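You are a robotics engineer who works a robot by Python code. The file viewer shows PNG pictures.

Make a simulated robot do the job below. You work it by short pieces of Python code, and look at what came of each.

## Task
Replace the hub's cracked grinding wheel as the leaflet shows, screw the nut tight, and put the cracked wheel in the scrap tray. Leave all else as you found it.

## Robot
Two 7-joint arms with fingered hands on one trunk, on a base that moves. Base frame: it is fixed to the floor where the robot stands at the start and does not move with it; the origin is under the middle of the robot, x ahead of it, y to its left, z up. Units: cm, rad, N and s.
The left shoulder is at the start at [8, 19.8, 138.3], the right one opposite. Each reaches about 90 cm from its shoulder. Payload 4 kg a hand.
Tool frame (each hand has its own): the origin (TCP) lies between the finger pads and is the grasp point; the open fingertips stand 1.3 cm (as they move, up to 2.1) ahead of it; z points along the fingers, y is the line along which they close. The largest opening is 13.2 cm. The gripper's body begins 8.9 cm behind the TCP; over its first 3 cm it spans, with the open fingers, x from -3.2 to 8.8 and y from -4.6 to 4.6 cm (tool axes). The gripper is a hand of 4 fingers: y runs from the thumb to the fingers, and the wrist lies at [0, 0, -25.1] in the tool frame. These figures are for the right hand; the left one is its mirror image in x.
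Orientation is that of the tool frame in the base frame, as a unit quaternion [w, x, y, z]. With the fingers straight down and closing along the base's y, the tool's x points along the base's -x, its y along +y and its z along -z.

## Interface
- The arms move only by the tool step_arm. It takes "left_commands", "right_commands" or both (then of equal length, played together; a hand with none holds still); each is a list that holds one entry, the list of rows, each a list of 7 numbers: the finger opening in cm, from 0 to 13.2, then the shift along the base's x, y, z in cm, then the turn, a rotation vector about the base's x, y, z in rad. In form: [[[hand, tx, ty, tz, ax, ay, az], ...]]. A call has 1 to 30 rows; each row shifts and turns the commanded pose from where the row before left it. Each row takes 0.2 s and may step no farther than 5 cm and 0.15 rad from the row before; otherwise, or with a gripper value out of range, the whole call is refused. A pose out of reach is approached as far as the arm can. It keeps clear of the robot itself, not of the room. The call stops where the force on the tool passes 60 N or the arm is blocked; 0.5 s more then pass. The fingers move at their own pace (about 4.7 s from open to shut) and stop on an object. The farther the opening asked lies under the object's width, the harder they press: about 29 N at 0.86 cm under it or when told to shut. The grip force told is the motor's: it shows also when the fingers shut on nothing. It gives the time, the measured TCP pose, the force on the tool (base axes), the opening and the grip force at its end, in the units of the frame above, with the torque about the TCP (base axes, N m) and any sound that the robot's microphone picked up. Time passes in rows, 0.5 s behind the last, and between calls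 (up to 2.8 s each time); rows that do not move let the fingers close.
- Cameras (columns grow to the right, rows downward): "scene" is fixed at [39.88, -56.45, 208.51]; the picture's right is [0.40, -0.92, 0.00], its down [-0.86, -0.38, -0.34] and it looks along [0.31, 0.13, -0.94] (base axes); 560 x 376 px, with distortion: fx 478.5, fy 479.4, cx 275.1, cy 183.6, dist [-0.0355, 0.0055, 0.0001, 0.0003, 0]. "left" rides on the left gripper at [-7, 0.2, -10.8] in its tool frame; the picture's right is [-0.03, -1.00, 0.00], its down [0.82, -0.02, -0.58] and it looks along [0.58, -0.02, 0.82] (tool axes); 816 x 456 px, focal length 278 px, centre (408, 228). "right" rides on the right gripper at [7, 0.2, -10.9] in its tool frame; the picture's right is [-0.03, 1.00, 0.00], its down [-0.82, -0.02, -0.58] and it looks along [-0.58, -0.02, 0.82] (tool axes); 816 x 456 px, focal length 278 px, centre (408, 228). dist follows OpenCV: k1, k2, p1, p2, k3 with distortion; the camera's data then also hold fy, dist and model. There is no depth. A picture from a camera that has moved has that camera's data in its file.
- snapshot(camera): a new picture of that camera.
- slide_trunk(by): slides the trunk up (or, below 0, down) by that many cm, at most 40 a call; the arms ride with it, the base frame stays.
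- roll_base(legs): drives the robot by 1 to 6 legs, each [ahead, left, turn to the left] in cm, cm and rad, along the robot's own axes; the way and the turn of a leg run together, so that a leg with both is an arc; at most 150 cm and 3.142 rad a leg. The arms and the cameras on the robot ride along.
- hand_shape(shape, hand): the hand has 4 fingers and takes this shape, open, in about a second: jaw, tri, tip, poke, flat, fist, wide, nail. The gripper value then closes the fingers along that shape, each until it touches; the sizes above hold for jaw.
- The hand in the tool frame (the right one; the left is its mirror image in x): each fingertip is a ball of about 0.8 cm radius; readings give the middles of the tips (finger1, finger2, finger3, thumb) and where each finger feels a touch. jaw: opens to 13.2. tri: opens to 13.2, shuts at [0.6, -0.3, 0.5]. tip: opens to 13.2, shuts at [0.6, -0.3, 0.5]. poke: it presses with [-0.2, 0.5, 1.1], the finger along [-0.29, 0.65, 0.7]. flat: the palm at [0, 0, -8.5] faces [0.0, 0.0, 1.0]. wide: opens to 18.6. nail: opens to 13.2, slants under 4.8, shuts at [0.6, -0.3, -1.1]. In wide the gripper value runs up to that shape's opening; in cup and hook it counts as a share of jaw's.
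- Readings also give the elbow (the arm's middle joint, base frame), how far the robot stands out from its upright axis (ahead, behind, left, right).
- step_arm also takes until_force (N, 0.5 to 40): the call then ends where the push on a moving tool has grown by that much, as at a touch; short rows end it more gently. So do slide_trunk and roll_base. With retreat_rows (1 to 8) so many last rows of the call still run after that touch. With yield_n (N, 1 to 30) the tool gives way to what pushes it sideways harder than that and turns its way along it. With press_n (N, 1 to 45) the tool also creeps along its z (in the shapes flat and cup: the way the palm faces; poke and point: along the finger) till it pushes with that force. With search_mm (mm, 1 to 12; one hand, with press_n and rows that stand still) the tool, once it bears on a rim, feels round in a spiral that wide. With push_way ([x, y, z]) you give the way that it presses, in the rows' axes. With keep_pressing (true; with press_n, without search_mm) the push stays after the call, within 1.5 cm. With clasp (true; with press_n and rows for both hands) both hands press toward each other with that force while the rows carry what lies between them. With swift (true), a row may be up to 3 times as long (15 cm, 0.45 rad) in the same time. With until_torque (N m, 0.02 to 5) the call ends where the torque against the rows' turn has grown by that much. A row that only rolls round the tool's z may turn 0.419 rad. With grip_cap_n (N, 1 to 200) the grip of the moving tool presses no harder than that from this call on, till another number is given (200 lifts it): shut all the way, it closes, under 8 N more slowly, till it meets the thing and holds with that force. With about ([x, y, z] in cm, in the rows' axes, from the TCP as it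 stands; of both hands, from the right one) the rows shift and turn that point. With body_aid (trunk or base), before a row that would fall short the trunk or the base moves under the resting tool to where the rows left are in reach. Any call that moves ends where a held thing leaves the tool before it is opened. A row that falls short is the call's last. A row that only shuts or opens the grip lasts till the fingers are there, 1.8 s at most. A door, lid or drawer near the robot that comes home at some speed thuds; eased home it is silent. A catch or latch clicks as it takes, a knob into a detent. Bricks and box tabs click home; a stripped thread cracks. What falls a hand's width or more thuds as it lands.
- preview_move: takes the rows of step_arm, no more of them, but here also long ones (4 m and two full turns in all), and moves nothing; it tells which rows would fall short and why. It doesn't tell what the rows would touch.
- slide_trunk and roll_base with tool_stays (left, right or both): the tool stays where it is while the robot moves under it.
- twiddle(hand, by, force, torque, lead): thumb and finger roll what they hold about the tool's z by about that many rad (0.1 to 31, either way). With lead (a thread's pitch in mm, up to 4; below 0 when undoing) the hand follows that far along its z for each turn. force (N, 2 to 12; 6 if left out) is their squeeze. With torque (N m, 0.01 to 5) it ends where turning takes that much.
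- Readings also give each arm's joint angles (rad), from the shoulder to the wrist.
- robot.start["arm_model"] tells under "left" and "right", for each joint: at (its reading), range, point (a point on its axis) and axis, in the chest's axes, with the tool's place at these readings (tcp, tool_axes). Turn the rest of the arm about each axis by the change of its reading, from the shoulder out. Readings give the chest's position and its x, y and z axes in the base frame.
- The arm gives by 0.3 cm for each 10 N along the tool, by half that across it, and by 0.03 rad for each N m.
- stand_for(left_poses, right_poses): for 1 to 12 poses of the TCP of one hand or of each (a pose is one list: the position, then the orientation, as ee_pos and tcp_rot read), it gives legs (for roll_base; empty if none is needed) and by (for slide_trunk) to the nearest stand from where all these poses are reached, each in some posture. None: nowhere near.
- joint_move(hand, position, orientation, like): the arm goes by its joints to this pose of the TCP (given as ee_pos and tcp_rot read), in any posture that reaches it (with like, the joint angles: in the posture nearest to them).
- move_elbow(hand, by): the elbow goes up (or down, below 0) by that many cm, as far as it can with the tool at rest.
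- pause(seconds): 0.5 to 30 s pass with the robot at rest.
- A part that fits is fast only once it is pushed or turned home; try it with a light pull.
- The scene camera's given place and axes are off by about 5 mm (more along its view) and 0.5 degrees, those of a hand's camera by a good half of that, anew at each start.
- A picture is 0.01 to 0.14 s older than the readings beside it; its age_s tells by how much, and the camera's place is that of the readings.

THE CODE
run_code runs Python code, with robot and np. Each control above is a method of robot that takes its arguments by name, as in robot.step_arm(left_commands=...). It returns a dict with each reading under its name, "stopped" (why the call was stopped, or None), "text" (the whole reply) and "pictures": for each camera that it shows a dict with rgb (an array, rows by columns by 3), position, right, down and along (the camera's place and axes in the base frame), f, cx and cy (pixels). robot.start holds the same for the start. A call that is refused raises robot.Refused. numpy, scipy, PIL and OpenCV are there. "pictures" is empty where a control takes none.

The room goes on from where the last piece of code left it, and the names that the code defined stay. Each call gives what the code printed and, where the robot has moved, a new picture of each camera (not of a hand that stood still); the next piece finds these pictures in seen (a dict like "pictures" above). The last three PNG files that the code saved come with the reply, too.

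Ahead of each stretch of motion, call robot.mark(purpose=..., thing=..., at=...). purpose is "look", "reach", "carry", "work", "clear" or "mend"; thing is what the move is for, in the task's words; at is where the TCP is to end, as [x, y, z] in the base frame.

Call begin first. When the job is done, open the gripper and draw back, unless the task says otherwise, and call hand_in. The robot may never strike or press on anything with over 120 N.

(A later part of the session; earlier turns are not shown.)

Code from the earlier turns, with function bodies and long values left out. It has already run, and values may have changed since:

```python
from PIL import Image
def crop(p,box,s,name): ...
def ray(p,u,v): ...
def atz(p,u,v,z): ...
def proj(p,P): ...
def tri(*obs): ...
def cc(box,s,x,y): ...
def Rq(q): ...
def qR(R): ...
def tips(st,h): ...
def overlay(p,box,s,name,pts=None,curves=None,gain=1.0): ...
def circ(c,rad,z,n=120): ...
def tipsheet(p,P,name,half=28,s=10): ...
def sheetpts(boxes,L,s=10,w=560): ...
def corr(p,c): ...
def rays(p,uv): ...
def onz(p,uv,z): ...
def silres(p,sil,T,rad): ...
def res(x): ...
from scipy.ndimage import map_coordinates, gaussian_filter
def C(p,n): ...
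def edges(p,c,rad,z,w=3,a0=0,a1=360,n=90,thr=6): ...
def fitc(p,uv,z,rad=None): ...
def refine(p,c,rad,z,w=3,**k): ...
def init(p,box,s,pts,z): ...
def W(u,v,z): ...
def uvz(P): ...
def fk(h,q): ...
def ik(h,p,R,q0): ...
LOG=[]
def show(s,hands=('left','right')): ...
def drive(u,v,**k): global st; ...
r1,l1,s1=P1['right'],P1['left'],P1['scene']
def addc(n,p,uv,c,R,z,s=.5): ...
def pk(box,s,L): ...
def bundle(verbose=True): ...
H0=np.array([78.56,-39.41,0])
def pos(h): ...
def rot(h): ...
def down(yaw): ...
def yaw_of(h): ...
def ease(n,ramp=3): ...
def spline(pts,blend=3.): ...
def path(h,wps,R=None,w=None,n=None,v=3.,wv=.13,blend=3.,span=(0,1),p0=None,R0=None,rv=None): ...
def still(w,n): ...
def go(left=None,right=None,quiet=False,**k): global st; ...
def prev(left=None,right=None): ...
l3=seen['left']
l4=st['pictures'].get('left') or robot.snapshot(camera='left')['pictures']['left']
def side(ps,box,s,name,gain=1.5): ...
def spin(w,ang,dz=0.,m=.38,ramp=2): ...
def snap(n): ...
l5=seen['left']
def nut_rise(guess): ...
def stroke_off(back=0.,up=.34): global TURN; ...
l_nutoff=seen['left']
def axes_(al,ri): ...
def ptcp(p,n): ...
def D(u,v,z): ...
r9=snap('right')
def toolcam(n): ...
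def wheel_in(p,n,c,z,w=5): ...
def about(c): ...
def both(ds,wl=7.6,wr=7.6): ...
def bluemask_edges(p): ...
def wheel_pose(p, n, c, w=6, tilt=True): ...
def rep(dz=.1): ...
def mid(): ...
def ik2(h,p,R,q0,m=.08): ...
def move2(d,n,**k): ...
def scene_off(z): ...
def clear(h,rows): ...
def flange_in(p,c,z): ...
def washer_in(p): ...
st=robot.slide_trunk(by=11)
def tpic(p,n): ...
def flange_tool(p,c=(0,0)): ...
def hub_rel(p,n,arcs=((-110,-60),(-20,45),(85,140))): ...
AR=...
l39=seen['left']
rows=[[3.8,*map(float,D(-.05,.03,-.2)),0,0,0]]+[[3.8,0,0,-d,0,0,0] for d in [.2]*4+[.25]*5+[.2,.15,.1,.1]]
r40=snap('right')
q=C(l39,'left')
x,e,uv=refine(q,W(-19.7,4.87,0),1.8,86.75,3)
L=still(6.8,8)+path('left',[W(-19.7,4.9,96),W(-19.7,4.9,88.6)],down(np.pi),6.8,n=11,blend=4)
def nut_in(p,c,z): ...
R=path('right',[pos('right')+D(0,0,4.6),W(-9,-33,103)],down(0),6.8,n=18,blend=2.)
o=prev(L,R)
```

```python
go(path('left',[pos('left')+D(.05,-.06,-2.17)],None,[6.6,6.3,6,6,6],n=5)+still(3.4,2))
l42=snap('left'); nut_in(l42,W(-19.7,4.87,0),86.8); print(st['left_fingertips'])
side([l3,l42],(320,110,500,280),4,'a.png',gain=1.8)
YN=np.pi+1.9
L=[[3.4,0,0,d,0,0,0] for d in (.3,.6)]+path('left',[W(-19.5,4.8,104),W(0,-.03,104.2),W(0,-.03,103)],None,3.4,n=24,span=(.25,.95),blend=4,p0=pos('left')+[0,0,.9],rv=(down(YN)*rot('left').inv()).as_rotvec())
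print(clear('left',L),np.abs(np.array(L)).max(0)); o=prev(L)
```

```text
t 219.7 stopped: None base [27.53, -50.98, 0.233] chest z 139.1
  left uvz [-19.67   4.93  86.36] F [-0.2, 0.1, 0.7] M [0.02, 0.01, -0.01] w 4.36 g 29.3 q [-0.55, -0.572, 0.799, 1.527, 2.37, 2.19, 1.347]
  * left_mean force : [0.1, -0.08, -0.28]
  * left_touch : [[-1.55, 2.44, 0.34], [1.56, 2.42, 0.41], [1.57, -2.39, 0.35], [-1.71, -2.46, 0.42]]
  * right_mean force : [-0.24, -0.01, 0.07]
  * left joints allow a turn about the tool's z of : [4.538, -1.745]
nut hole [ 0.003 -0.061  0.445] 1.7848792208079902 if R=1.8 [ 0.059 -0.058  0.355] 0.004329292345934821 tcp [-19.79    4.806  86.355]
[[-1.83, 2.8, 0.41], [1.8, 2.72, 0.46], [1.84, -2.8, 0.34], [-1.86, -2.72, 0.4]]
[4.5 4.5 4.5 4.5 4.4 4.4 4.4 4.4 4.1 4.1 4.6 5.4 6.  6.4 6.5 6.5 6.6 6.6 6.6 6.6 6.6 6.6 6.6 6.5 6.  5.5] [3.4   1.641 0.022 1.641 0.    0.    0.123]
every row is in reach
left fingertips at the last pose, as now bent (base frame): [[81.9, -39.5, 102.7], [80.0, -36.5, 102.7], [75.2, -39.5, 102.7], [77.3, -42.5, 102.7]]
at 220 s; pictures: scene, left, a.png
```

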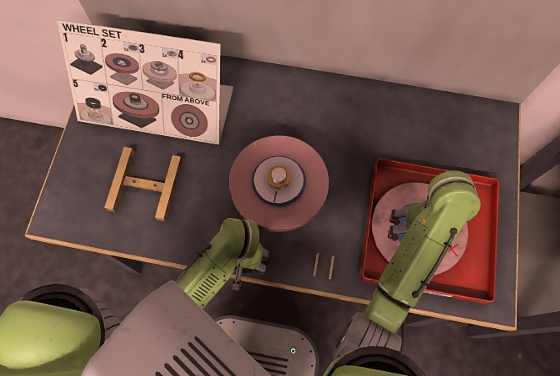

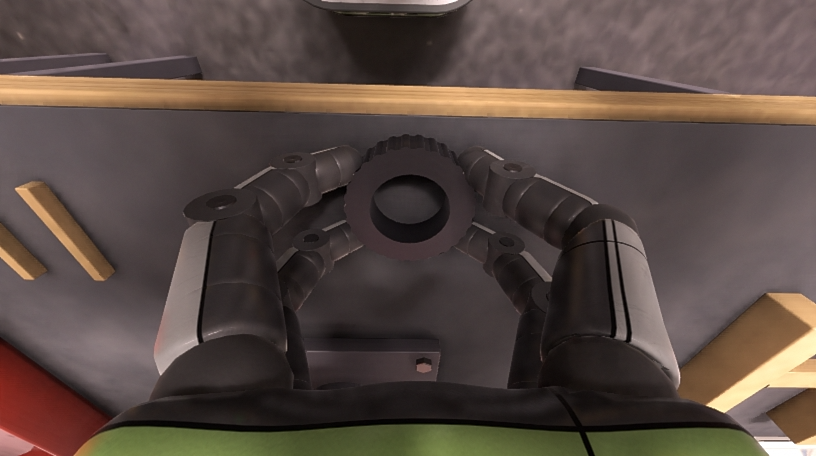

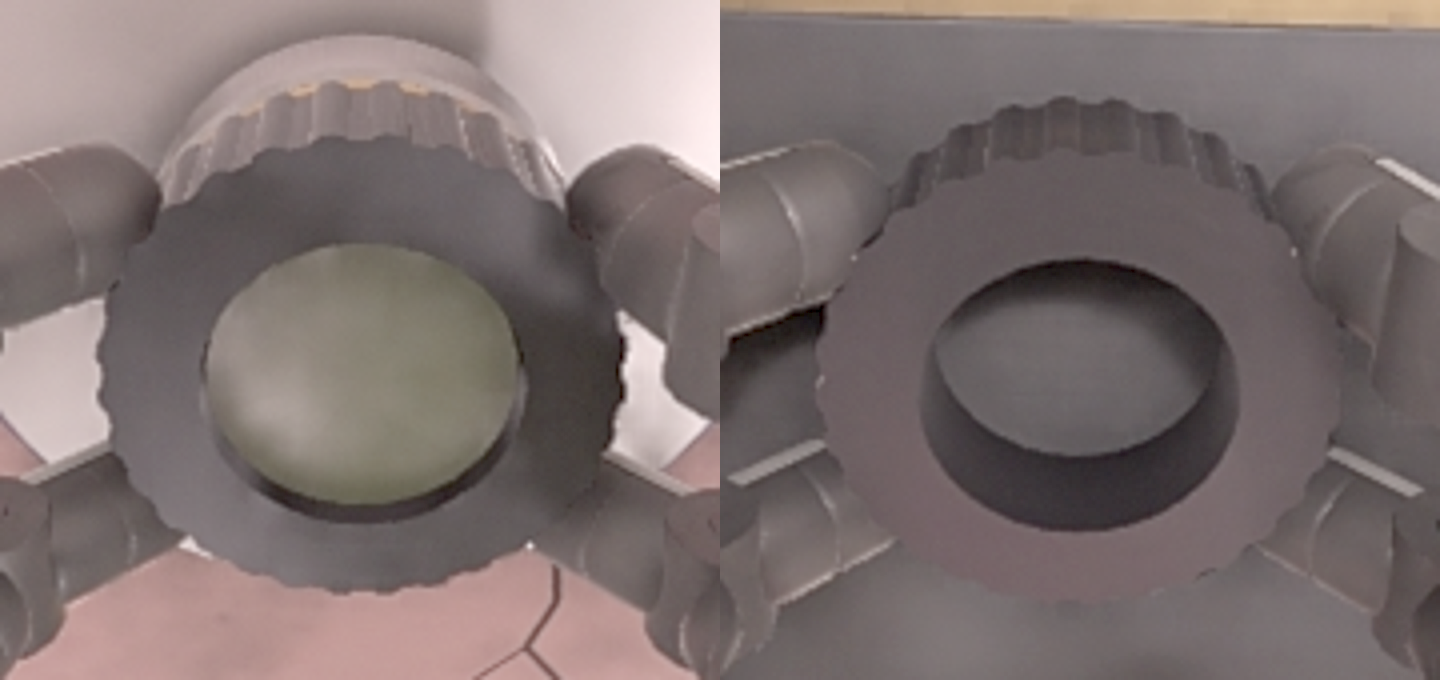

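```python
robot.mark(purpose='carry',thing='nut',at=W(0,-.03,101.4).tolist())
go(L)
l43=snap('left'); nut_in(l43,pos('left'),pos('left')[2]+.4)
d=np.degrees(yaw_of('left'))%360-180; AL=[(a+d,b+d) for a,b in ((-110,-60),(-20,45),(85,140))]
hub_rel(l43,'left',AL); hub_rel(l_nutoff,'left',AL); hub_rel(l5,'left',AL)
q=C(l5,'left'); t=ptcp(l5,'left')[0]; x,e,uv=refine(q,H0,1.8,101.2,2,a0=100+d,a1=280+d); print('ref nut hole',uvz([*x[:2],101.2])-uvz(t),x[2])
q=C(l43,'left'); t=ptcp(l43,'left')[0]; x,e,uv=refine(q,H0,1.77,100.62,4,a0=-45+d,a1=70+d); print('spindle',uvz([*x[:2],100.62])-uvz(t),x[2],e)
side([l42,l43],(320,100,500,280),4,'a.png',gain=1.8); print((rot('left')*down(YN).inv()).as_rotvec())
```

```text
t 225.4 stopped: None base [27.53, -50.98, 0.233] chest z 139.68
  left uvz [  0.11  -0.17 103.2 ] F [-0.3, 0.4, -1.6] M [0.02, 0.01, 0.0] w 4.36 g 28.6 q [-0.428, 0.222, 0.787, 1.047, 1.874, 2.826, 2.632]
  * left_touch : [[-1.59, 2.43, 0.41], [1.57, 2.42, 0.44], [1.65, -2.38, 0.36], [-1.78, -2.43, 0.39]]
  * left joints allow a turn about the tool's z of : [6.109, -0.349]
nut hole [0.037 0.083 0.346] 1.8131693678678047 if R=1.8 [0.054 0.038 0.423] 0.006315745523076233 tcp [  0.155  -0.1   103.254]
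wheel rel tcp [-0.095  0.112 -7.042] err 0.009 tcp [  0.155  -0.1   103.254]
wheel rel tcp [ 0.14  -0.123 -5.736] err 0.008 tcp [ -0.026   0.222 101.871]
wheel rel tcp [ 0.036 -0.115 -4.571] err 0.009 tcp [ -0.052   0.175 100.77 ]
ref nut hole [ 0.102 -0.143  0.43 ] 1.7880789263927486
spindle [-0.152 -0.194 -2.634] 2.1465300369514284 0.016
[ 0.001 -0.003  0.001]
at 225 s; pictures: scene, left, a.png
```

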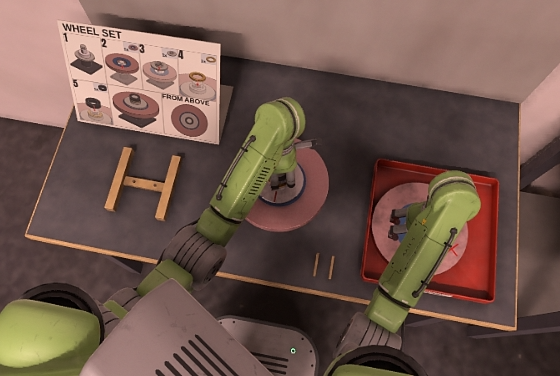

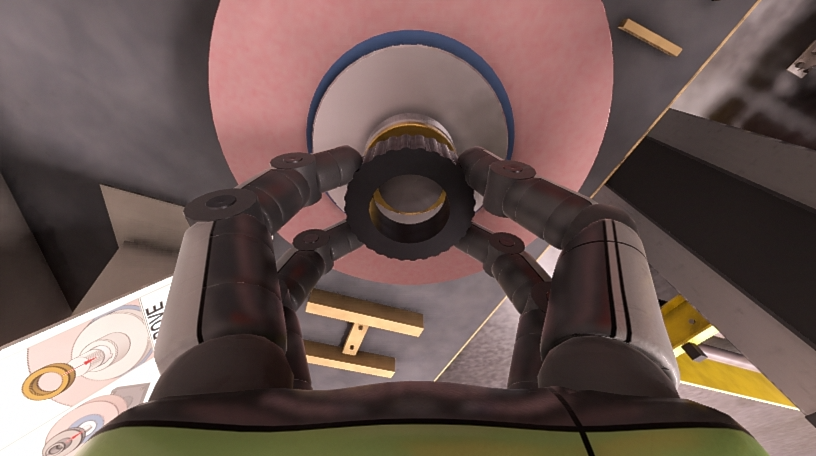

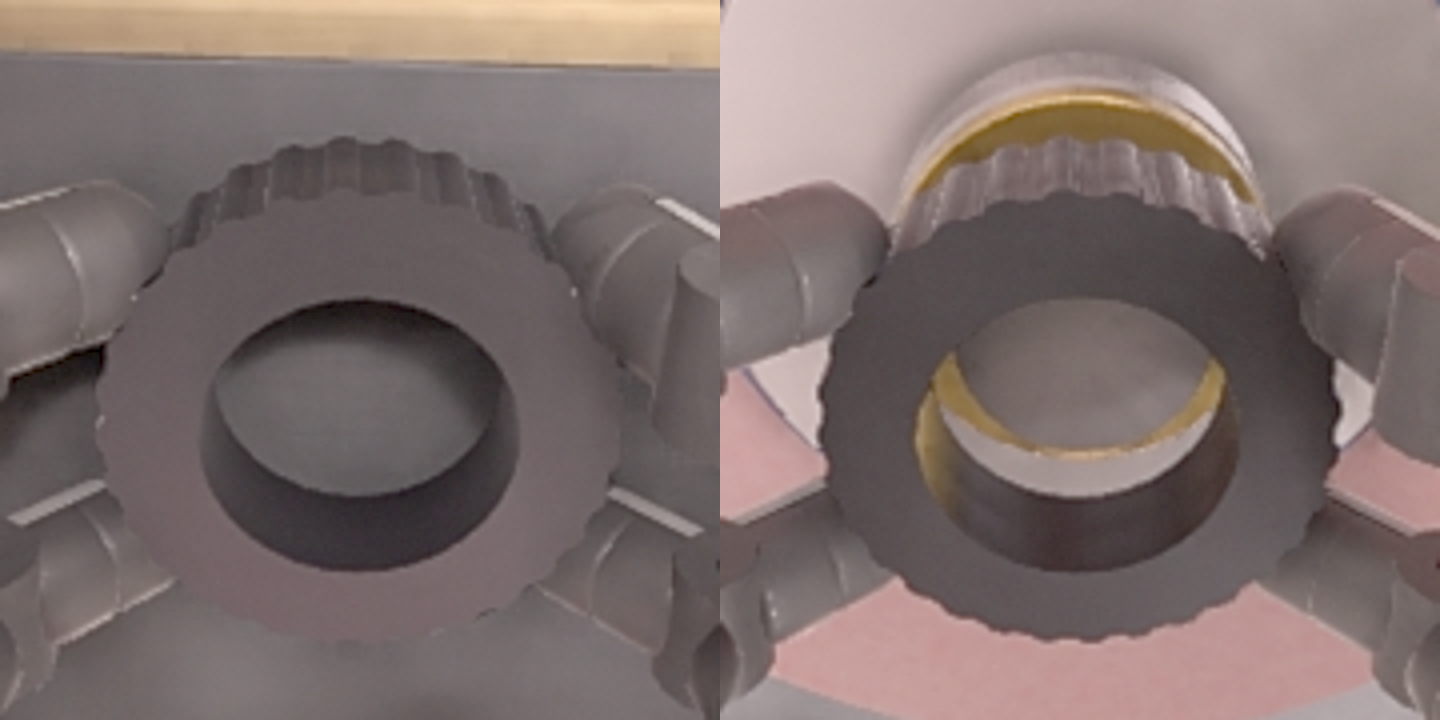

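```python
rows=[[3.4,*map(float,D(-.125,.06,-.25)),0,0,0]]+[[3.4,0,0,-d,0,0,0] for d in [.3,.25,.2]+[.15]*9]
go(rows,until_force=6)
l44=snap('left'); nut_in(l44,pos('left'),pos('left')[2]+.4); hub_rel(l44,'left',AL); TURN=0; nut_rise(pos('left')[2]-100.6)
```

```text
t 228.4 stopped: stopped in row 13 (left hand): the force on the tool changed by as much as was asked; the commanded pose now lies on the row's line, as far along as the tool got base [27.53, -50.98, 0.233] chest z 139.68
  left uvz [ -0.07  -0.01 101.28] F [2.0, 1.7, -0.9] M [0.01, 0.03, 0.0] w 4.36 g 29.1 q [-0.426, 0.237, 0.686, 1.119, 1.929, 2.768, 2.684]
  * left_touch : [[-1.56, 2.45, 0.38], [1.68, 2.47, 0.43], [1.57, -2.43, 0.44], [-1.76, -2.34, 0.45]]
  * left joints allow a turn about the tool's z of : [6.109, -0.349]
  * stopped in row 13 (left hand) : the force on the tool changed by as much as was asked; the commanded pose now lies on the row's line, as far along as the tool got
nut hole [0.061 0.078 0.377] 1.8124573523234944 if R=1.8 [0.077 0.036 0.45 ] 0.007651241171175549 tcp [ -0.053  -0.065 101.303]
wheel rel tcp [-0.003  0.014 -5.232] err 0.007 tcp [ -0.053  -0.065 101.303]
turn 0 dist wheel, nut [16.157 10.685] rise 0.7714980027339235
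at 228 s; pictures: scene, left
```

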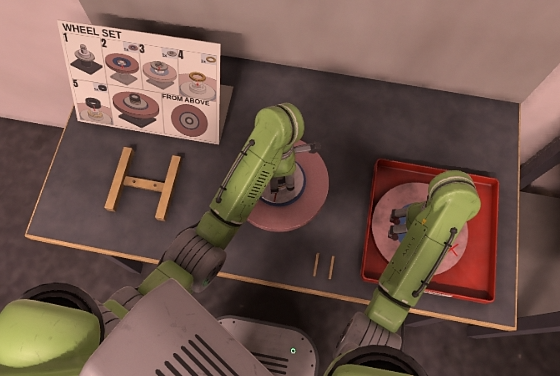

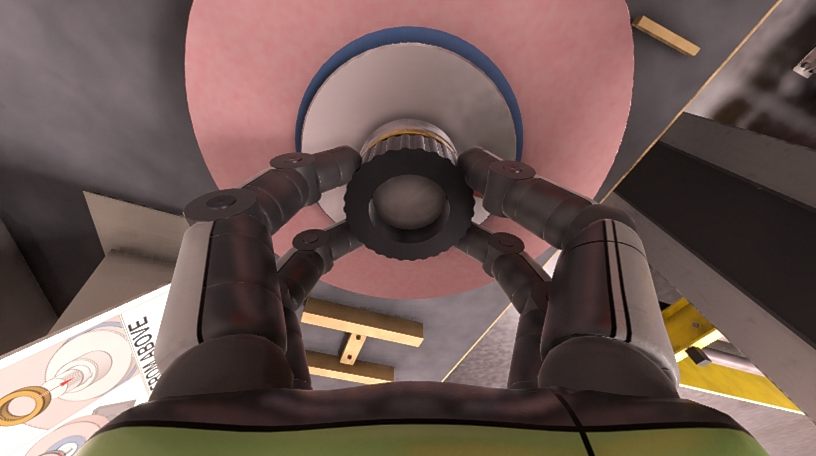

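```python
robot.mark(purpose='work',thing='nut',at=W(0,0,100.55).tolist())
go([[3.4,0,0,-.18,0,0,0]]+spin(3.4,-5.5,-.13,m=.36),until_torque=.4); TURN+=5.5
nut_rise(.64)
```

```text
t 232.6 stopped: None base [27.53, -50.98, 0.233] chest z 139.26
  left uvz [  0.02   0.03 101.09] F [2.2, 1.2, 3.4] M [-0.04, -0.02, 0.09] w 4.37 g 28.8 q [-0.426, 0.04, 1.431, 0.278, 2.382, 2.169, -2.372]
  * left_touch : [[-1.56, 2.37, 0.41], [1.62, 2.5, 0.39], [1.56, -2.37, 0.37], [-1.62, -2.42, 0.4]]
  * left joints allow a turn about the tool's z of : [0.698, -5.76]
turn 5.5 dist wheel, nut [16.028 10.647] rise 0.6815970209528883
at 233 s; pictures: scene, left
```

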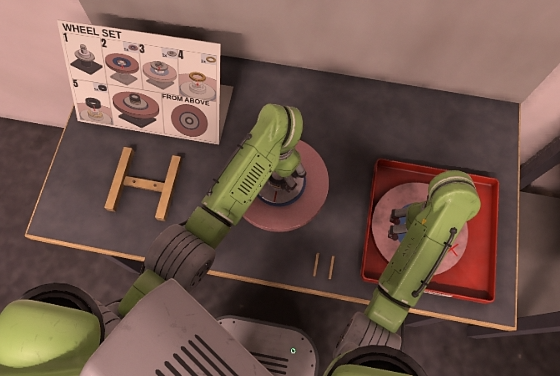

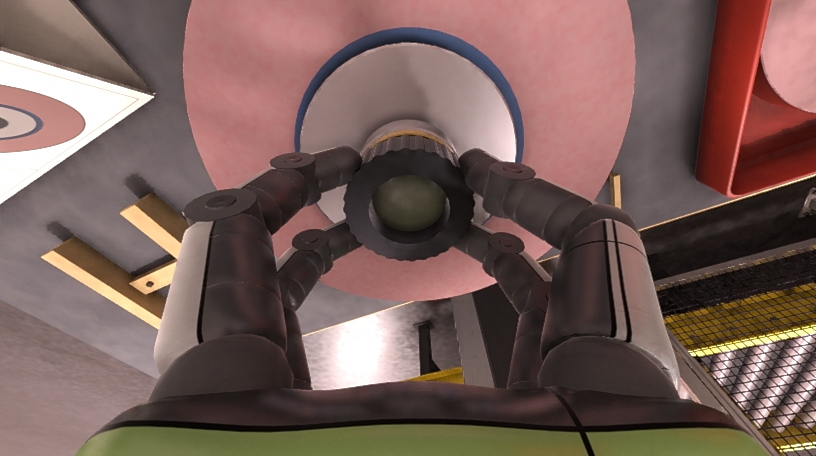

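```python
def stroke_on(up=0.,tq=.4):
    global TURN
    go(left=still(6.2,1)+spin(6.2,5.5,up,m=.41)+still(3.3,1),quiet=True)
    if st['stopped']: show(st); return False
    y0=yaw_of('left')
    go(left=spin(3.3,-5.5,-.135,m=.41),until_torque=tq); TURN+=(y0-yaw_of('left'))%(2*np.pi)
    nut_rise(max(0,.78-TURN*.15/6.283)); return not st['stopped']
for up in (.1,0,0):
    if not stroke_on(up): break
```

```text
t 242.5 stopped: None base [27.53, -50.98, 0.233] chest z 139.27
  left uvz [ -0.08  -0.18 100.87] F [3.6, -0.3, 0.3] M [-0.01, 0.07, 0.04] w 4.34 g 28.3 q [-0.429, 0.033, 1.433, 0.281, 2.377, 2.171, -2.372]
  * left_touch : [[-1.63, 2.51, 0.38], [1.59, 2.53, 0.39], [1.63, -2.41, 0.43], [-1.69, -2.26, 0.36]]
  * left joints allow a turn about the tool's z of : [0.698, -5.76]
turn 11.008498313545857 dist wheel, nut [15.716 10.541] rise 0.4751766021983288
t 251.8 stopped: None base [27.53, -50.98, 0.233] chest z 139.54
  left uvz [  0.06  -0.06 100.75] F [3.5, 1.5, -0.6] M [0.0, -0.01, 0.02] w 4.34 g 29.1 q [-0.428, 0.042, 1.419, 0.286, 2.379, 2.176, -2.375]
  * left_touch : [[-1.6, 2.54, 0.35], [1.64, 2.47, 0.4], [1.58, -2.4, 0.39], [-1.65, -2.32, 0.45]]
  * left joints allow a turn about the tool's z of : [0.698, -5.76]
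turn 16.51128106711264 dist wheel, nut [15.61 10.5 ] rise 0.4099419238194786
t 260.9 stopped: None base [27.53, -50.98, 0.233] chest z 139.42
  left uvz [  0.06   0.02 100.61] F [3.0, 1.3, 0.1] M [0.0, -0.01, 0.03] w 4.25 g 29.0 q [-0.428, 0.038, 1.422, 0.276, 2.388, 2.159, -2.365]
  * left_touch : [[-1.61, 2.52, 0.37], [1.57, 2.52, 0.46], [1.69, -2.36, 0.41], [-1.71, -2.3, 0.44]]
  * left joints allow a turn about the tool's z of : [0.698, -5.76]
turn 22.01133469198604 dist wheel, nut [15.451 10.559] rise 0.19236726130335047
at 261 s; pictures: scene, left
```

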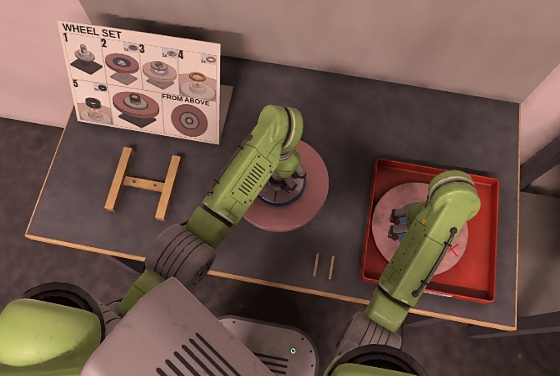

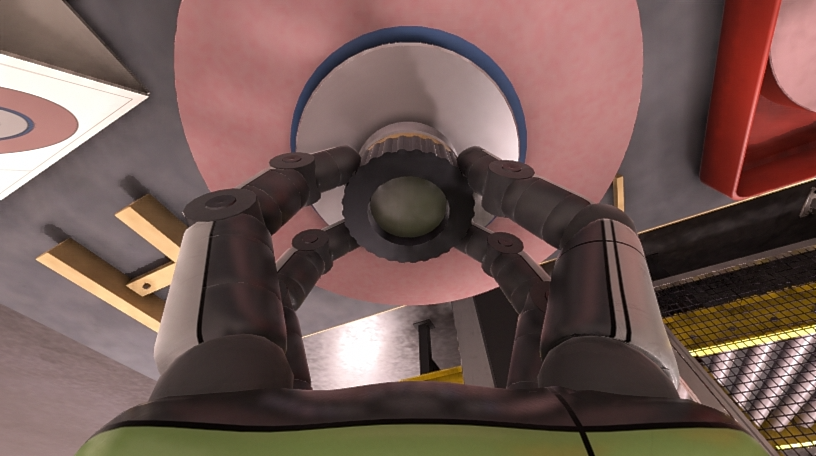

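```python
stroke_on(0.03)
```

```text
t 270.8 stopped: None base [27.53, -50.98, 0.233] chest z 139.42
  left uvz [ -0.01  -0.09 100.41] F [4.6, -1.3, 0.4] M [-0.03, -0.06, 0.04] w 4.25 g 29.0 q [-0.429, 0.037, 1.428, 0.265, 2.389, 2.152, -2.353]
  * left_touch : [[-1.61, 2.48, 0.52], [1.66, 2.56, 0.37], [1.65, -2.2, 0.51], [-1.62, -2.22, 0.41]]
  * left joints allow a turn about the tool's z of : [0.698, -5.76]
turn 27.509902167138 dist wheel, nut [15.238 10.414] rise 0.12397913015757478
at 271 s; pictures: scene
```

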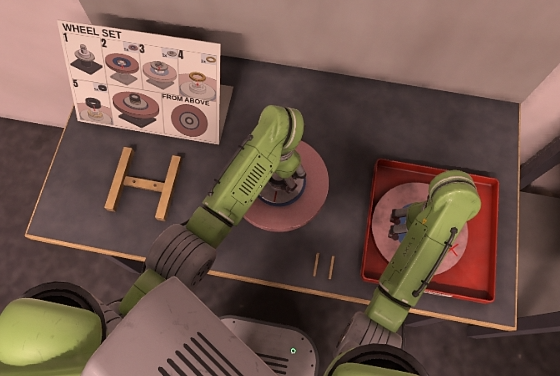

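```python
go(left=[[6.2,.08,0,0,0,0,0]]+spin(6.2,5.5,.15,m=.41)+still(3.0,1),quiet=True)
y0=yaw_of('left'); l45=snap('left')
go(left=spin(3.0,-5.5,-.12,m=.22),until_torque=.35); TURN+=(y0-yaw_of('left'))%(2*np.pi)
nut_rise(0); l46=snap('left'); side([l45,l46,l3],(320,110,500,280),2.9,'a.png'); print(yaw_of('left'))
```

```text
t 282.4 stopped: stopped in row 26 (left hand): the torque grew by the amount asked; the commanded pose is now the measured one base [27.53, -50.98, 0.233] chest z 139.58
  left uvz [ -0.02  -0.13 100.55] F [2.5, 1.3, 0.9] M [-0.04, 0.02, -0.29] w 4.25 g 29.2 q [-0.428, 0.047, 1.377, 0.328, 2.37, 2.187, -2.033]
  * left_touch : [[-1.62, 2.52, 0.36], [1.59, 2.5, 0.37], [1.58, -2.35, 0.42], [-1.67, -2.28, 0.41]]
  * left joints allow a turn about the tool's z of : [1.047, -5.411]
  * stopped in row 26 (left hand) : the torque grew by the amount asked; the commanded pose is now the measured one
turn 32.66673068849248 dist wheel, nut [15.404 10.686] rise 0.018062695452404576
-0.11590800684191223
at 282 s; pictures: scene, left, a.png
```

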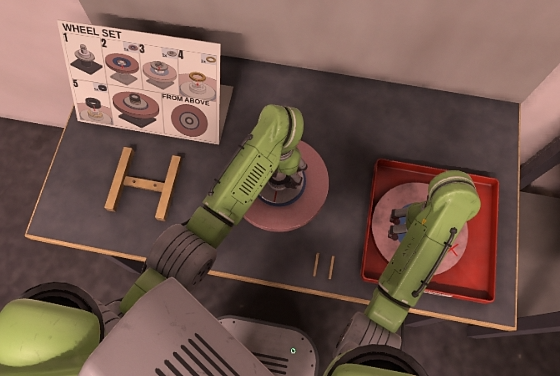

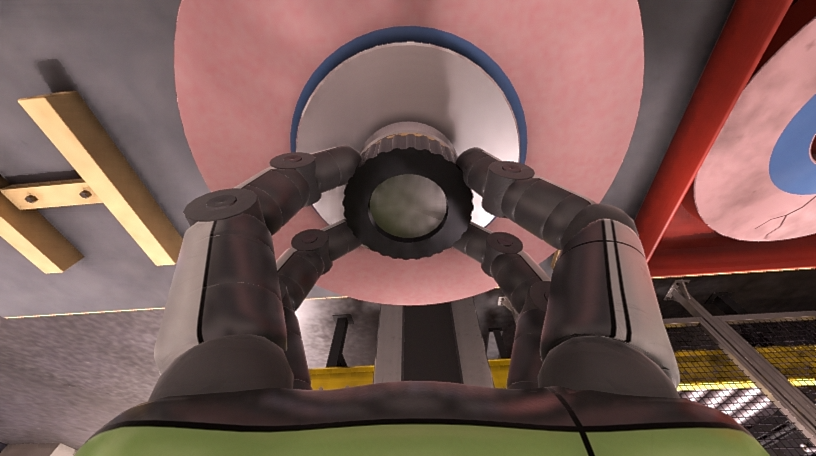

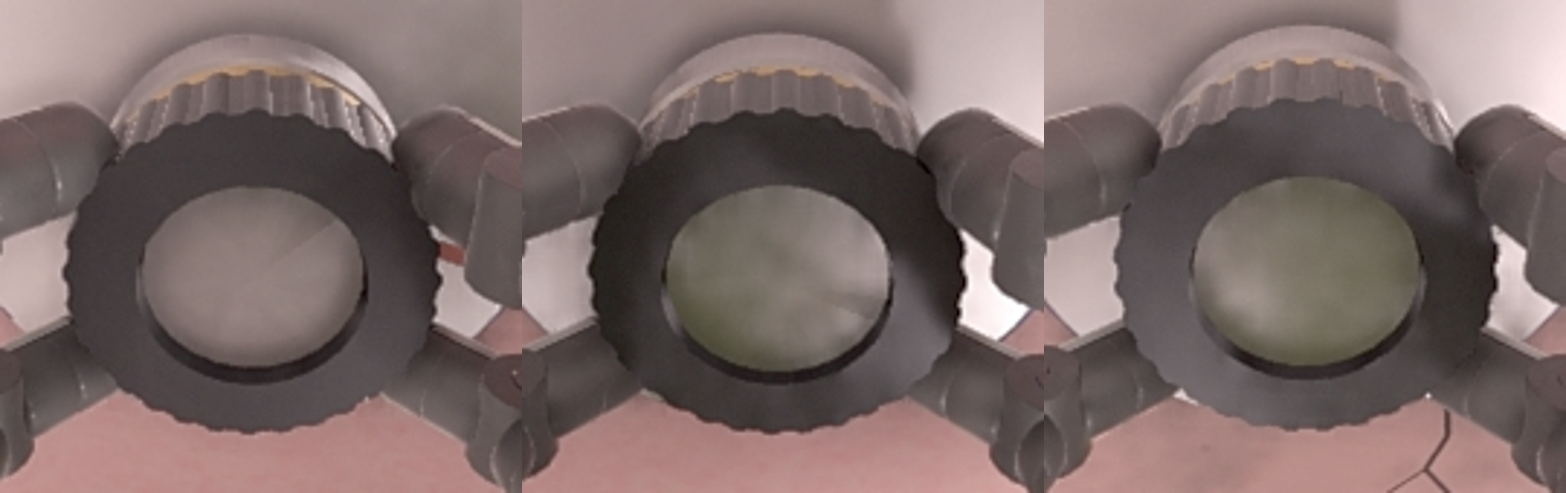

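```python
print([x for x in st['text'].split('\n') if 'sound' in x or 'heard' in x or 'click' in x])
go(left=[[3.0,0,0,0,0,0,-.03]]*6,until_torque=1.25); print(yaw_of('left'))
l47=snap('left')
def knurl(p):
    q=tpic(p,'left'); x,e,uv=refine(q,(0.1,0),1.8,-.4,4,a0=130,a1=230); 
    a=np.radians(np.arange(0,360,.5)); out=[]
    uv=np.vstack([edges(q,(0.1,0),2.9,-.4,4,a0,a1) for a0,a1 in ((-40,40),(75,100),(260,285),(150,210))]); c,e=fitc(q,uv,-.4)
    uv=edges(q,c[:2],c[2],-.4,2.5,-42,42,n=200); P=onz(q,uv,-.4)[:,:2]-c[:2]; an=np.arctan2(P[:,1],P[:,0]); rr=np.hypot(*P.T); rr-=np.polyval(np.polyfit(an,rr,2),an)
    z=(rr*np.exp(-24j*an)).mean(); return round(float(-np.angle(z)/24),3),round(float(abs(z)),3)
print([knurl(p) for p in (l3,l4,l45,l46,l47)])
side([l46,l47],(320,110,500,280),4,'a.png')
```

```text
[]
t 284.6 stopped: None base [27.53, -50.98, 0.233] chest z 139.57
  left uvz [ -0.05  -0.11 100.55] F [2.7, 0.1, 0.5] M [-0.03, 0.03, 0.43] w 4.26 g 28.9 q [-0.428, 0.044, 1.395, 0.305, 2.381, 2.173, -2.182]
  * left_touch : [[-1.64, 2.51, 0.45], [1.58, 2.55, 0.49], [1.57, -2.37, 0.42], [-1.73, -2.27, 0.32]]
  * left joints allow a turn about the tool's z of : [0.873, -5.585]
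-0.2739967657061897
Traceback (most recent call last):
  File "code84", line 11, in <module>
    print([knurl(p) for p in (l3,l4,l45,l46,l47)])
           ~~~~~^^^
  File "code84", line 8, in knurl
    uv=np.vstack([edges(q,(0.1,0),2.9,-.4,4,a0,a1) for a0,a1 in ((-40,40),(75,100),(260,285),(150,210))]); c,e=fitc(q,uv,-.4)
ValueError: all the input array dimensions except for the concatenation axis must match exactly, but along dimension 1, the array at index 0 has size 2 and the array at index 3 has size 0
at 285 s; pictures: scene, left
```

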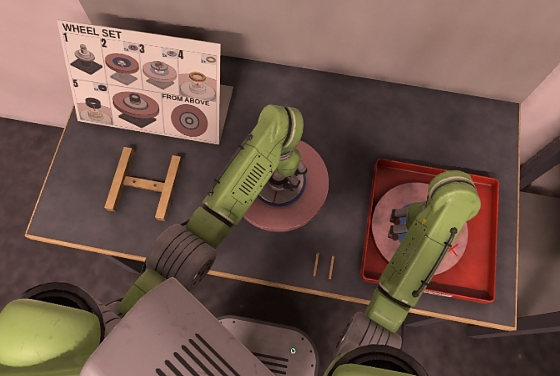

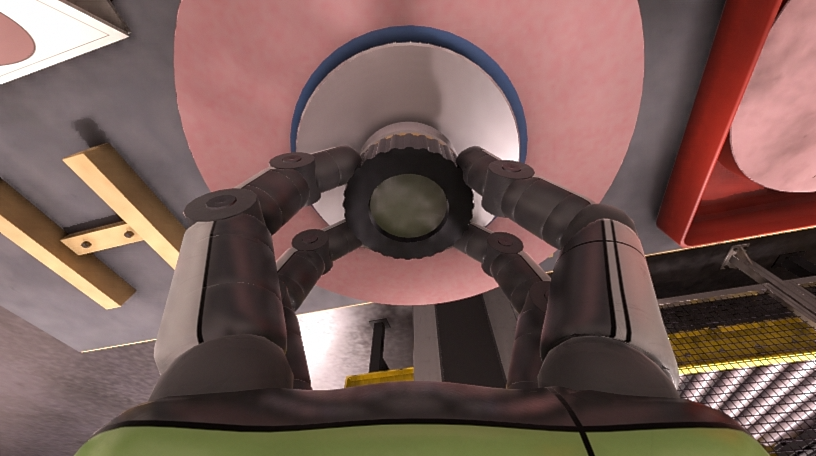

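```python
def unroll(ps,name):
    T=[]
    for p in ps:
        im=np.array(Image.fromarray(p['rgb']).crop((335,122,485,172)).resize((1200,400),Image.BICUBIC))
        T.append(np.clip(255*(im/255.)**(1/1.7),0,255).astype(np.uint8))
    Image.fromarray(np.vstack(T)).save(name)
unroll([l45,l46,l47],'a.png'); print(st['left_fingertips'],LOG[-2]['left_fingertips'])
def knurl(p):
    q=tpic(p,'left')
    uv=np.vstack([e for e in (edges(q,(0.1,0),2.9,-.4,4,a0,a1) for a0,a1 in ((-40,40),(75,100),(260,285),(150,210))) if len(e)]); c,e=fitc(q,uv,-.4)
    uv=edges(q,c[:2],c[2],-.4,2.5,-40,40,n=200); P=onz(q,uv,-.4)[:,:2]-c[:2]; an=np.arctan2(P[:,1],P[:,0]); rr=np.hypot(*P.T); rr-=np.polyval(np.polyfit(an,rr,2),an)
    z=(rr*np.exp(-24j*an)).mean(); return round(float(-np.angle(z)/24),3),round(float(abs(z)),3),c.round(2)
print([knurl(p) for p in (l3,l4,l45,l46,l47)])
```

```text
[[-1.78, 2.81, 0.42], [1.72, 2.94, 0.35], [1.85, -2.75, 0.37], [-1.93, -2.67, 0.39]] [[-1.78, 2.81, 0.42], [1.72, 2.94, 0.35], [1.81, -2.69, 0.4], [-1.93, -2.67, 0.39]]
[(-0.05, 0.002, array([-0.12,  0.03,  2.92])), (-0.003, 0.004, array([-0.1 ,  0.01,  2.92])), (-0.119, 0.004, array([0.01, 0.16, 2.88])), (-0.111, 0.004, array([0.01, 0.12, 2.89])), (0.117, 0.003, array([-0.  ,  0.11,  2.89]))]
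at 285 s; pictures: a.png
```

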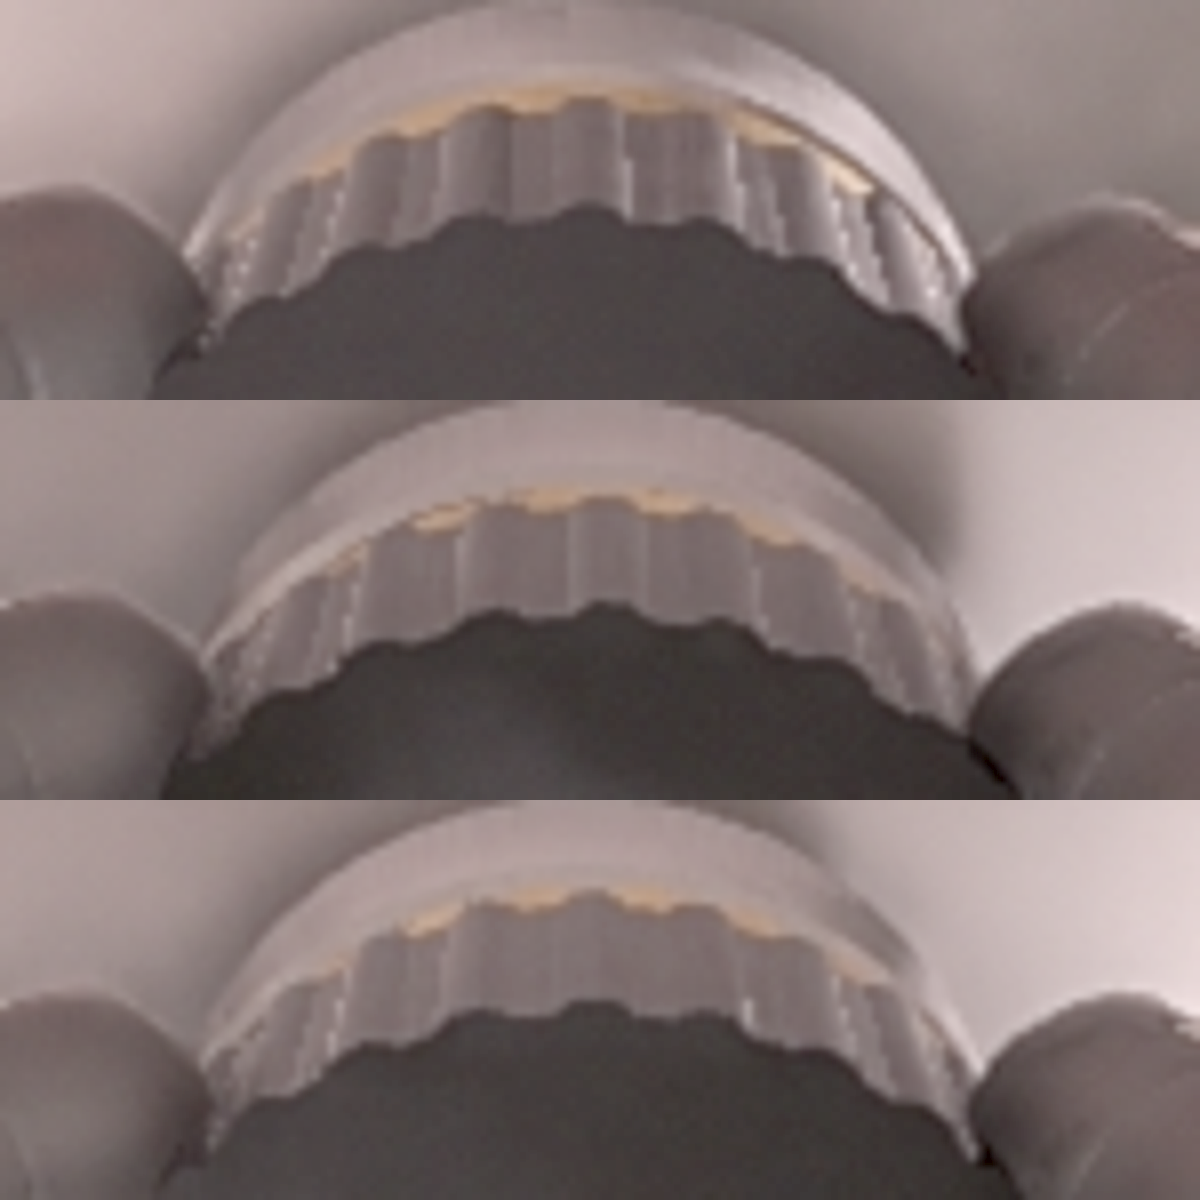

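```python
go(left=[[3.0,0,0,0,0,0,-.03]]*7+still(3.0,2),until_torque=.55); print(yaw_of('left'))
l48=snap('left'); print([knurl(p) for p in (l47,l48)]); unroll([l47,l48],'a.png')
```

```text
t 288.8 stopped: None base [27.53, -50.98, 0.233] chest z 139.37
  left uvz [ -0.06  -0.09 100.54] F [-0.8, 0.5, -0.2] M [-0.08, 0.03, 0.27] w 4.25 g 28.6 q [-0.428, 0.044, 1.407, 0.295, 2.381, 2.169, -2.395]
  * left_mean force : [0.42, 0.25, 0.32]
  * left_touch : [[-1.63, 2.48, 0.44], [1.59, 2.49, 0.38], [1.59, -2.41, 0.42], [-1.65, -2.27, 0.45]]
  * right_mean force : [0.09, 0.06, -0.17]
  * left joints allow a turn about the tool's z of : [0.698, -5.934]
-0.49087140776252236
[(0.117, 0.003, array([-0.  ,  0.11,  2.89])), (0.102, 0.003, array([-0.  ,  0.11,  2.89]))]
at 289 s; pictures: scene, left, a.png
```

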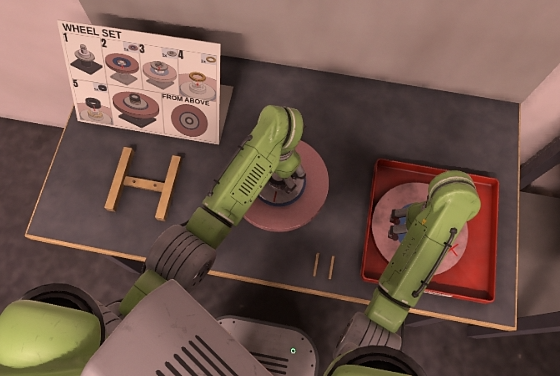

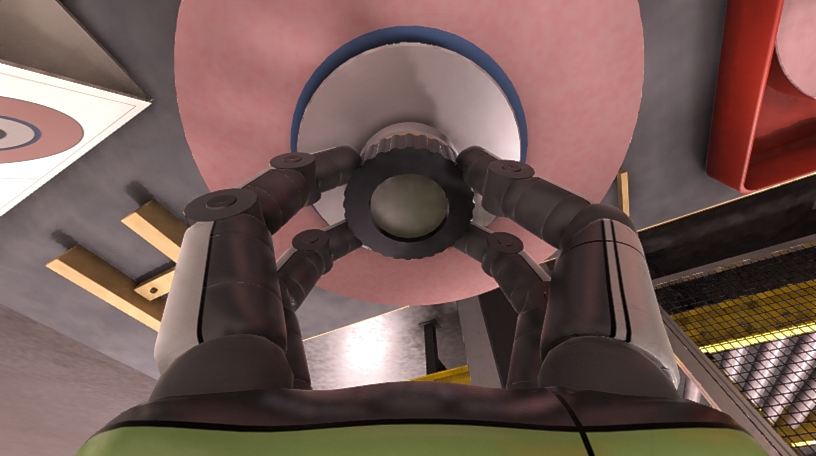

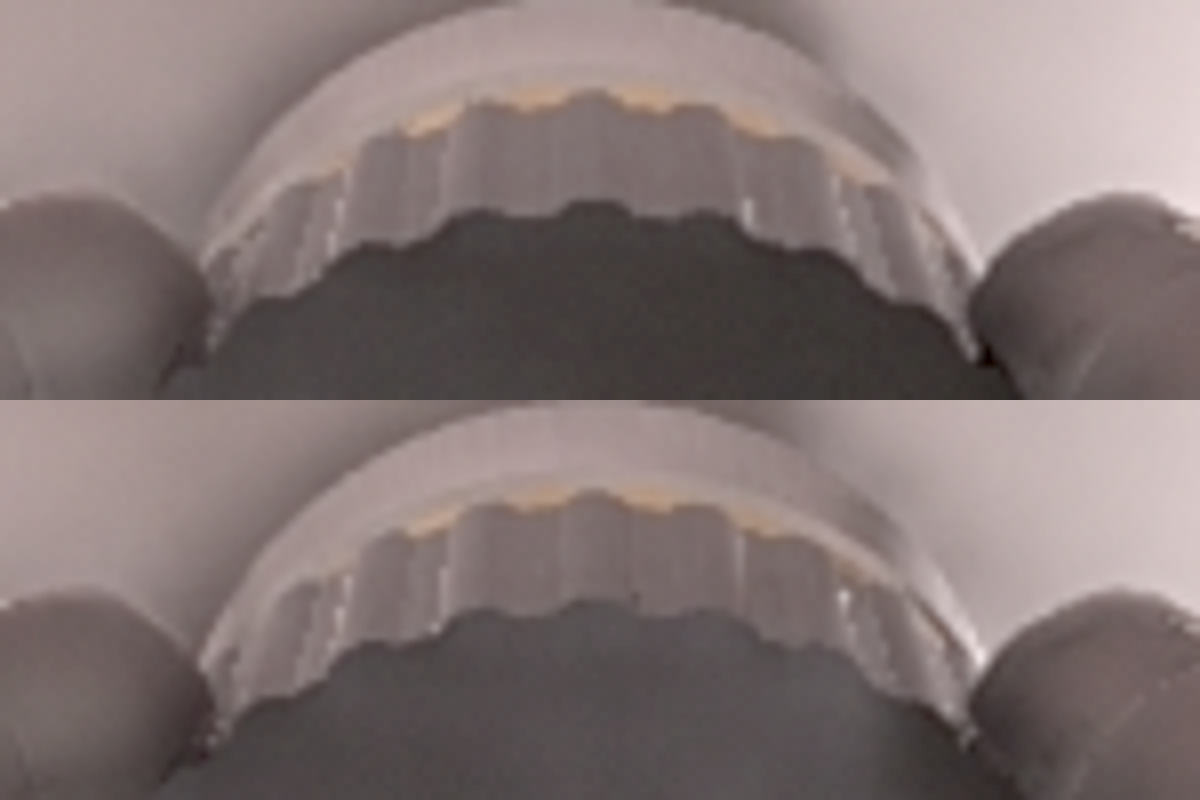

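```python
print(st['text'])
q=C(l1,'left'); uv=edges(q,H0,2.92,100.89,4,0,360,n=500); x,e=fitc(q,uv,100.89); uv=edges(q,x[:2],x[2],100.89,2.5,0,360,n=500)
P=onz(q,uv,100.89)[:,:2]-x[:2]; an=np.arctan2(P[:,1],P[:,0]); rr=np.clip(np.hypot(*P.T)-x[2],-.08,.08)
print({n:round(float(abs((rr*np.exp(-1j*n*an)).mean())),4) for n in range(24,36)})
def flat(p):
    im=p['rgb'][135:270,335:485].astype(float).mean(2); h=gaussian_filter(im,1.2)-gaussian_filter(im,6)
    return np.array(Image.fromarray(np.clip(128+h*40,0,255).astype(np.uint8)).resize((525,472),Image.BICUBIC))
Image.fromarray(np.hstack([flat(p) for p in (l46,l47,l48)])).save('a.png')
```

```text
time: 288.8
left_ee_pos: [78.52, -39.51, 100.54]
left_tcp_rot: [-0.001, 0.13, 0.991, 0.0]
left_wrist_force: [-0.8, 0.5, -0.2]
left_mean force: [0.42, 0.25, 0.32]
left_moment: [-0.08, 0.03, 0.27]
left_width: 4.25
left_grip_force: 28.6
left_shape: jaw
left_fingertips: [[-1.78, 2.81, 0.42], [1.74, 2.85, 0.4], [1.85, -2.75, 0.37], [-1.93, -2.67, 0.39]]
left_touch: [[-1.63, 2.48, 0.44], [1.59, 2.49, 0.38], [1.59, -2.41, 0.42], [-1.65, -2.27, 0.45]]
left_joint angles: [-0.428, 0.044, 1.407, 0.295, 2.381, 2.169, -2.395]
left_elbow: [48.31, -33.62, 124.15]
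right_ee_pos: [77.38, -73.61, 103.05]
right_tcp_rot: [-0.001, -0.115, 0.993, 0.001]
right_wrist_force: [-0.1, -0.9, -0.5]
right_mean force: [0.09, 0.06, -0.17]
right_moment: [0.01, 0.0, 0.06]
right_width: 6.78
right_grip_force: 0.1
right_shape: jaw
right_fingertips: [[1.81, 4.2, 0.52], [-1.84, 4.17, 0.47], [-1.78, -4.09, 0.52], [1.96, -4.14, 0.43]]
right_joint angles: [0.37, -0.499, 1.531, 0.96, 2.044, 2.644, 0.105]
right_elbow: [48.02, -70.14, 119.13]
left joints allow a turn about the tool's z of: [0.698, -5.934]
trunk travel left (down, up): [-80.5, 3.5]
robot x, y, heading: [27.53, -50.98, 0.233]
stands out: [61.3, 27.5, 28.7, 40.5]
chest position: [27.92, -51.32, 139.37]
chest axes: [[0.9729, 0.2313, -0.002], [-0.2313, 0.9729, 0.0007], [0.0021, -0.0003, 1.0]]
{24: 0.0018, 25: 0.0008, 26: 0.0012, 27: 0.0007, 28: 0.0009, 29: 0.0006, 30: 0.0169, 31: 0.0039, 32: 0.0021, 33: 0.0022, 34: 0.0011, 35: 0.0014}
at 289 s; pictures: a.png
```

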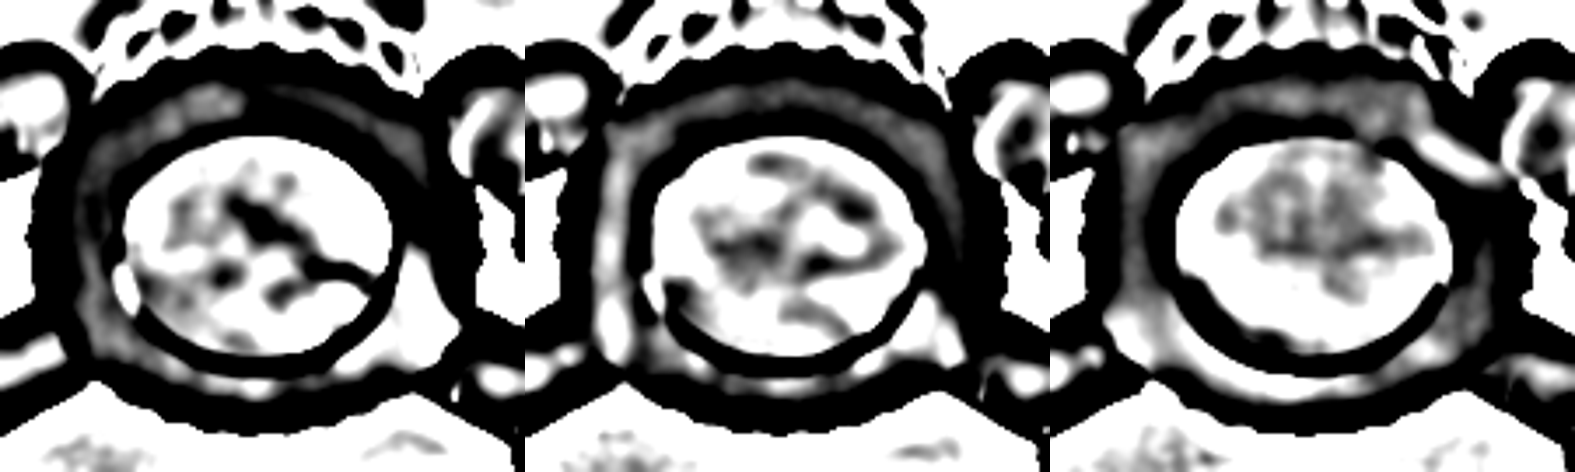

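```python
def knurl(p):
    q=tpic(p,'left')
    uv=np.vstack([e for e in (edges(q,(0.1,0),2.9,-.4,4,a0,a1) for a0,a1 in ((-40,40),(75,100),(260,285),(150,210))) if len(e)]); c,e=fitc(q,uv,-.4)
    uv=edges(q,c[:2],c[2],-.4,2.5,-40,40,n=200); P=onz(q,uv,-.4)[:,:2]-c[:2]; an=np.arctan2(P[:,1],P[:,0]); rr=np.hypot(*P.T); rr-=np.polyval(np.polyfit(an,rr,2),an)
    z=(rr*np.exp(-30j*an)).mean(); return round(float(-np.angle(z)/30),3),round(float(abs(z)),3)
go(left=[[3.0,0,0,0,0,0,-.025]]*4,until_torque=.7); print(yaw_of('left'))
l49=snap('left'); print([knurl(p) for p in (l3,l4,l45,l46,l47,l48,l49)]); unroll([l48,l49],'a.png')
```

```text
t 290.5 stopped: None base [27.53, -50.98, 0.233] chest z 139.37
  left uvz [ -0.05  -0.08 100.53] F [-0.3, 0.7, 1.7] M [-0.07, 0.03, 0.67] w 4.25 g 28.9 q [-0.426, 0.047, 1.412, 0.278, 2.386, 2.164, -2.477]
  * left_touch : [[-1.58, 2.44, 0.39], [1.57, 2.52, 0.41], [1.51, -2.44, 0.42], [-1.69, -2.32, 0.39]]
  * left joints allow a turn about the tool's z of : [0.524, -5.934]
-0.5737845310001737
[(0.07, 0.017), (0.07, 0.019), (0.007, 0.018), (0.017, 0.019), (-0.013, 0.017), (-0.02, 0.017), (-0.031, 0.018)]
at 291 s; pictures: scene, left, a.png
```

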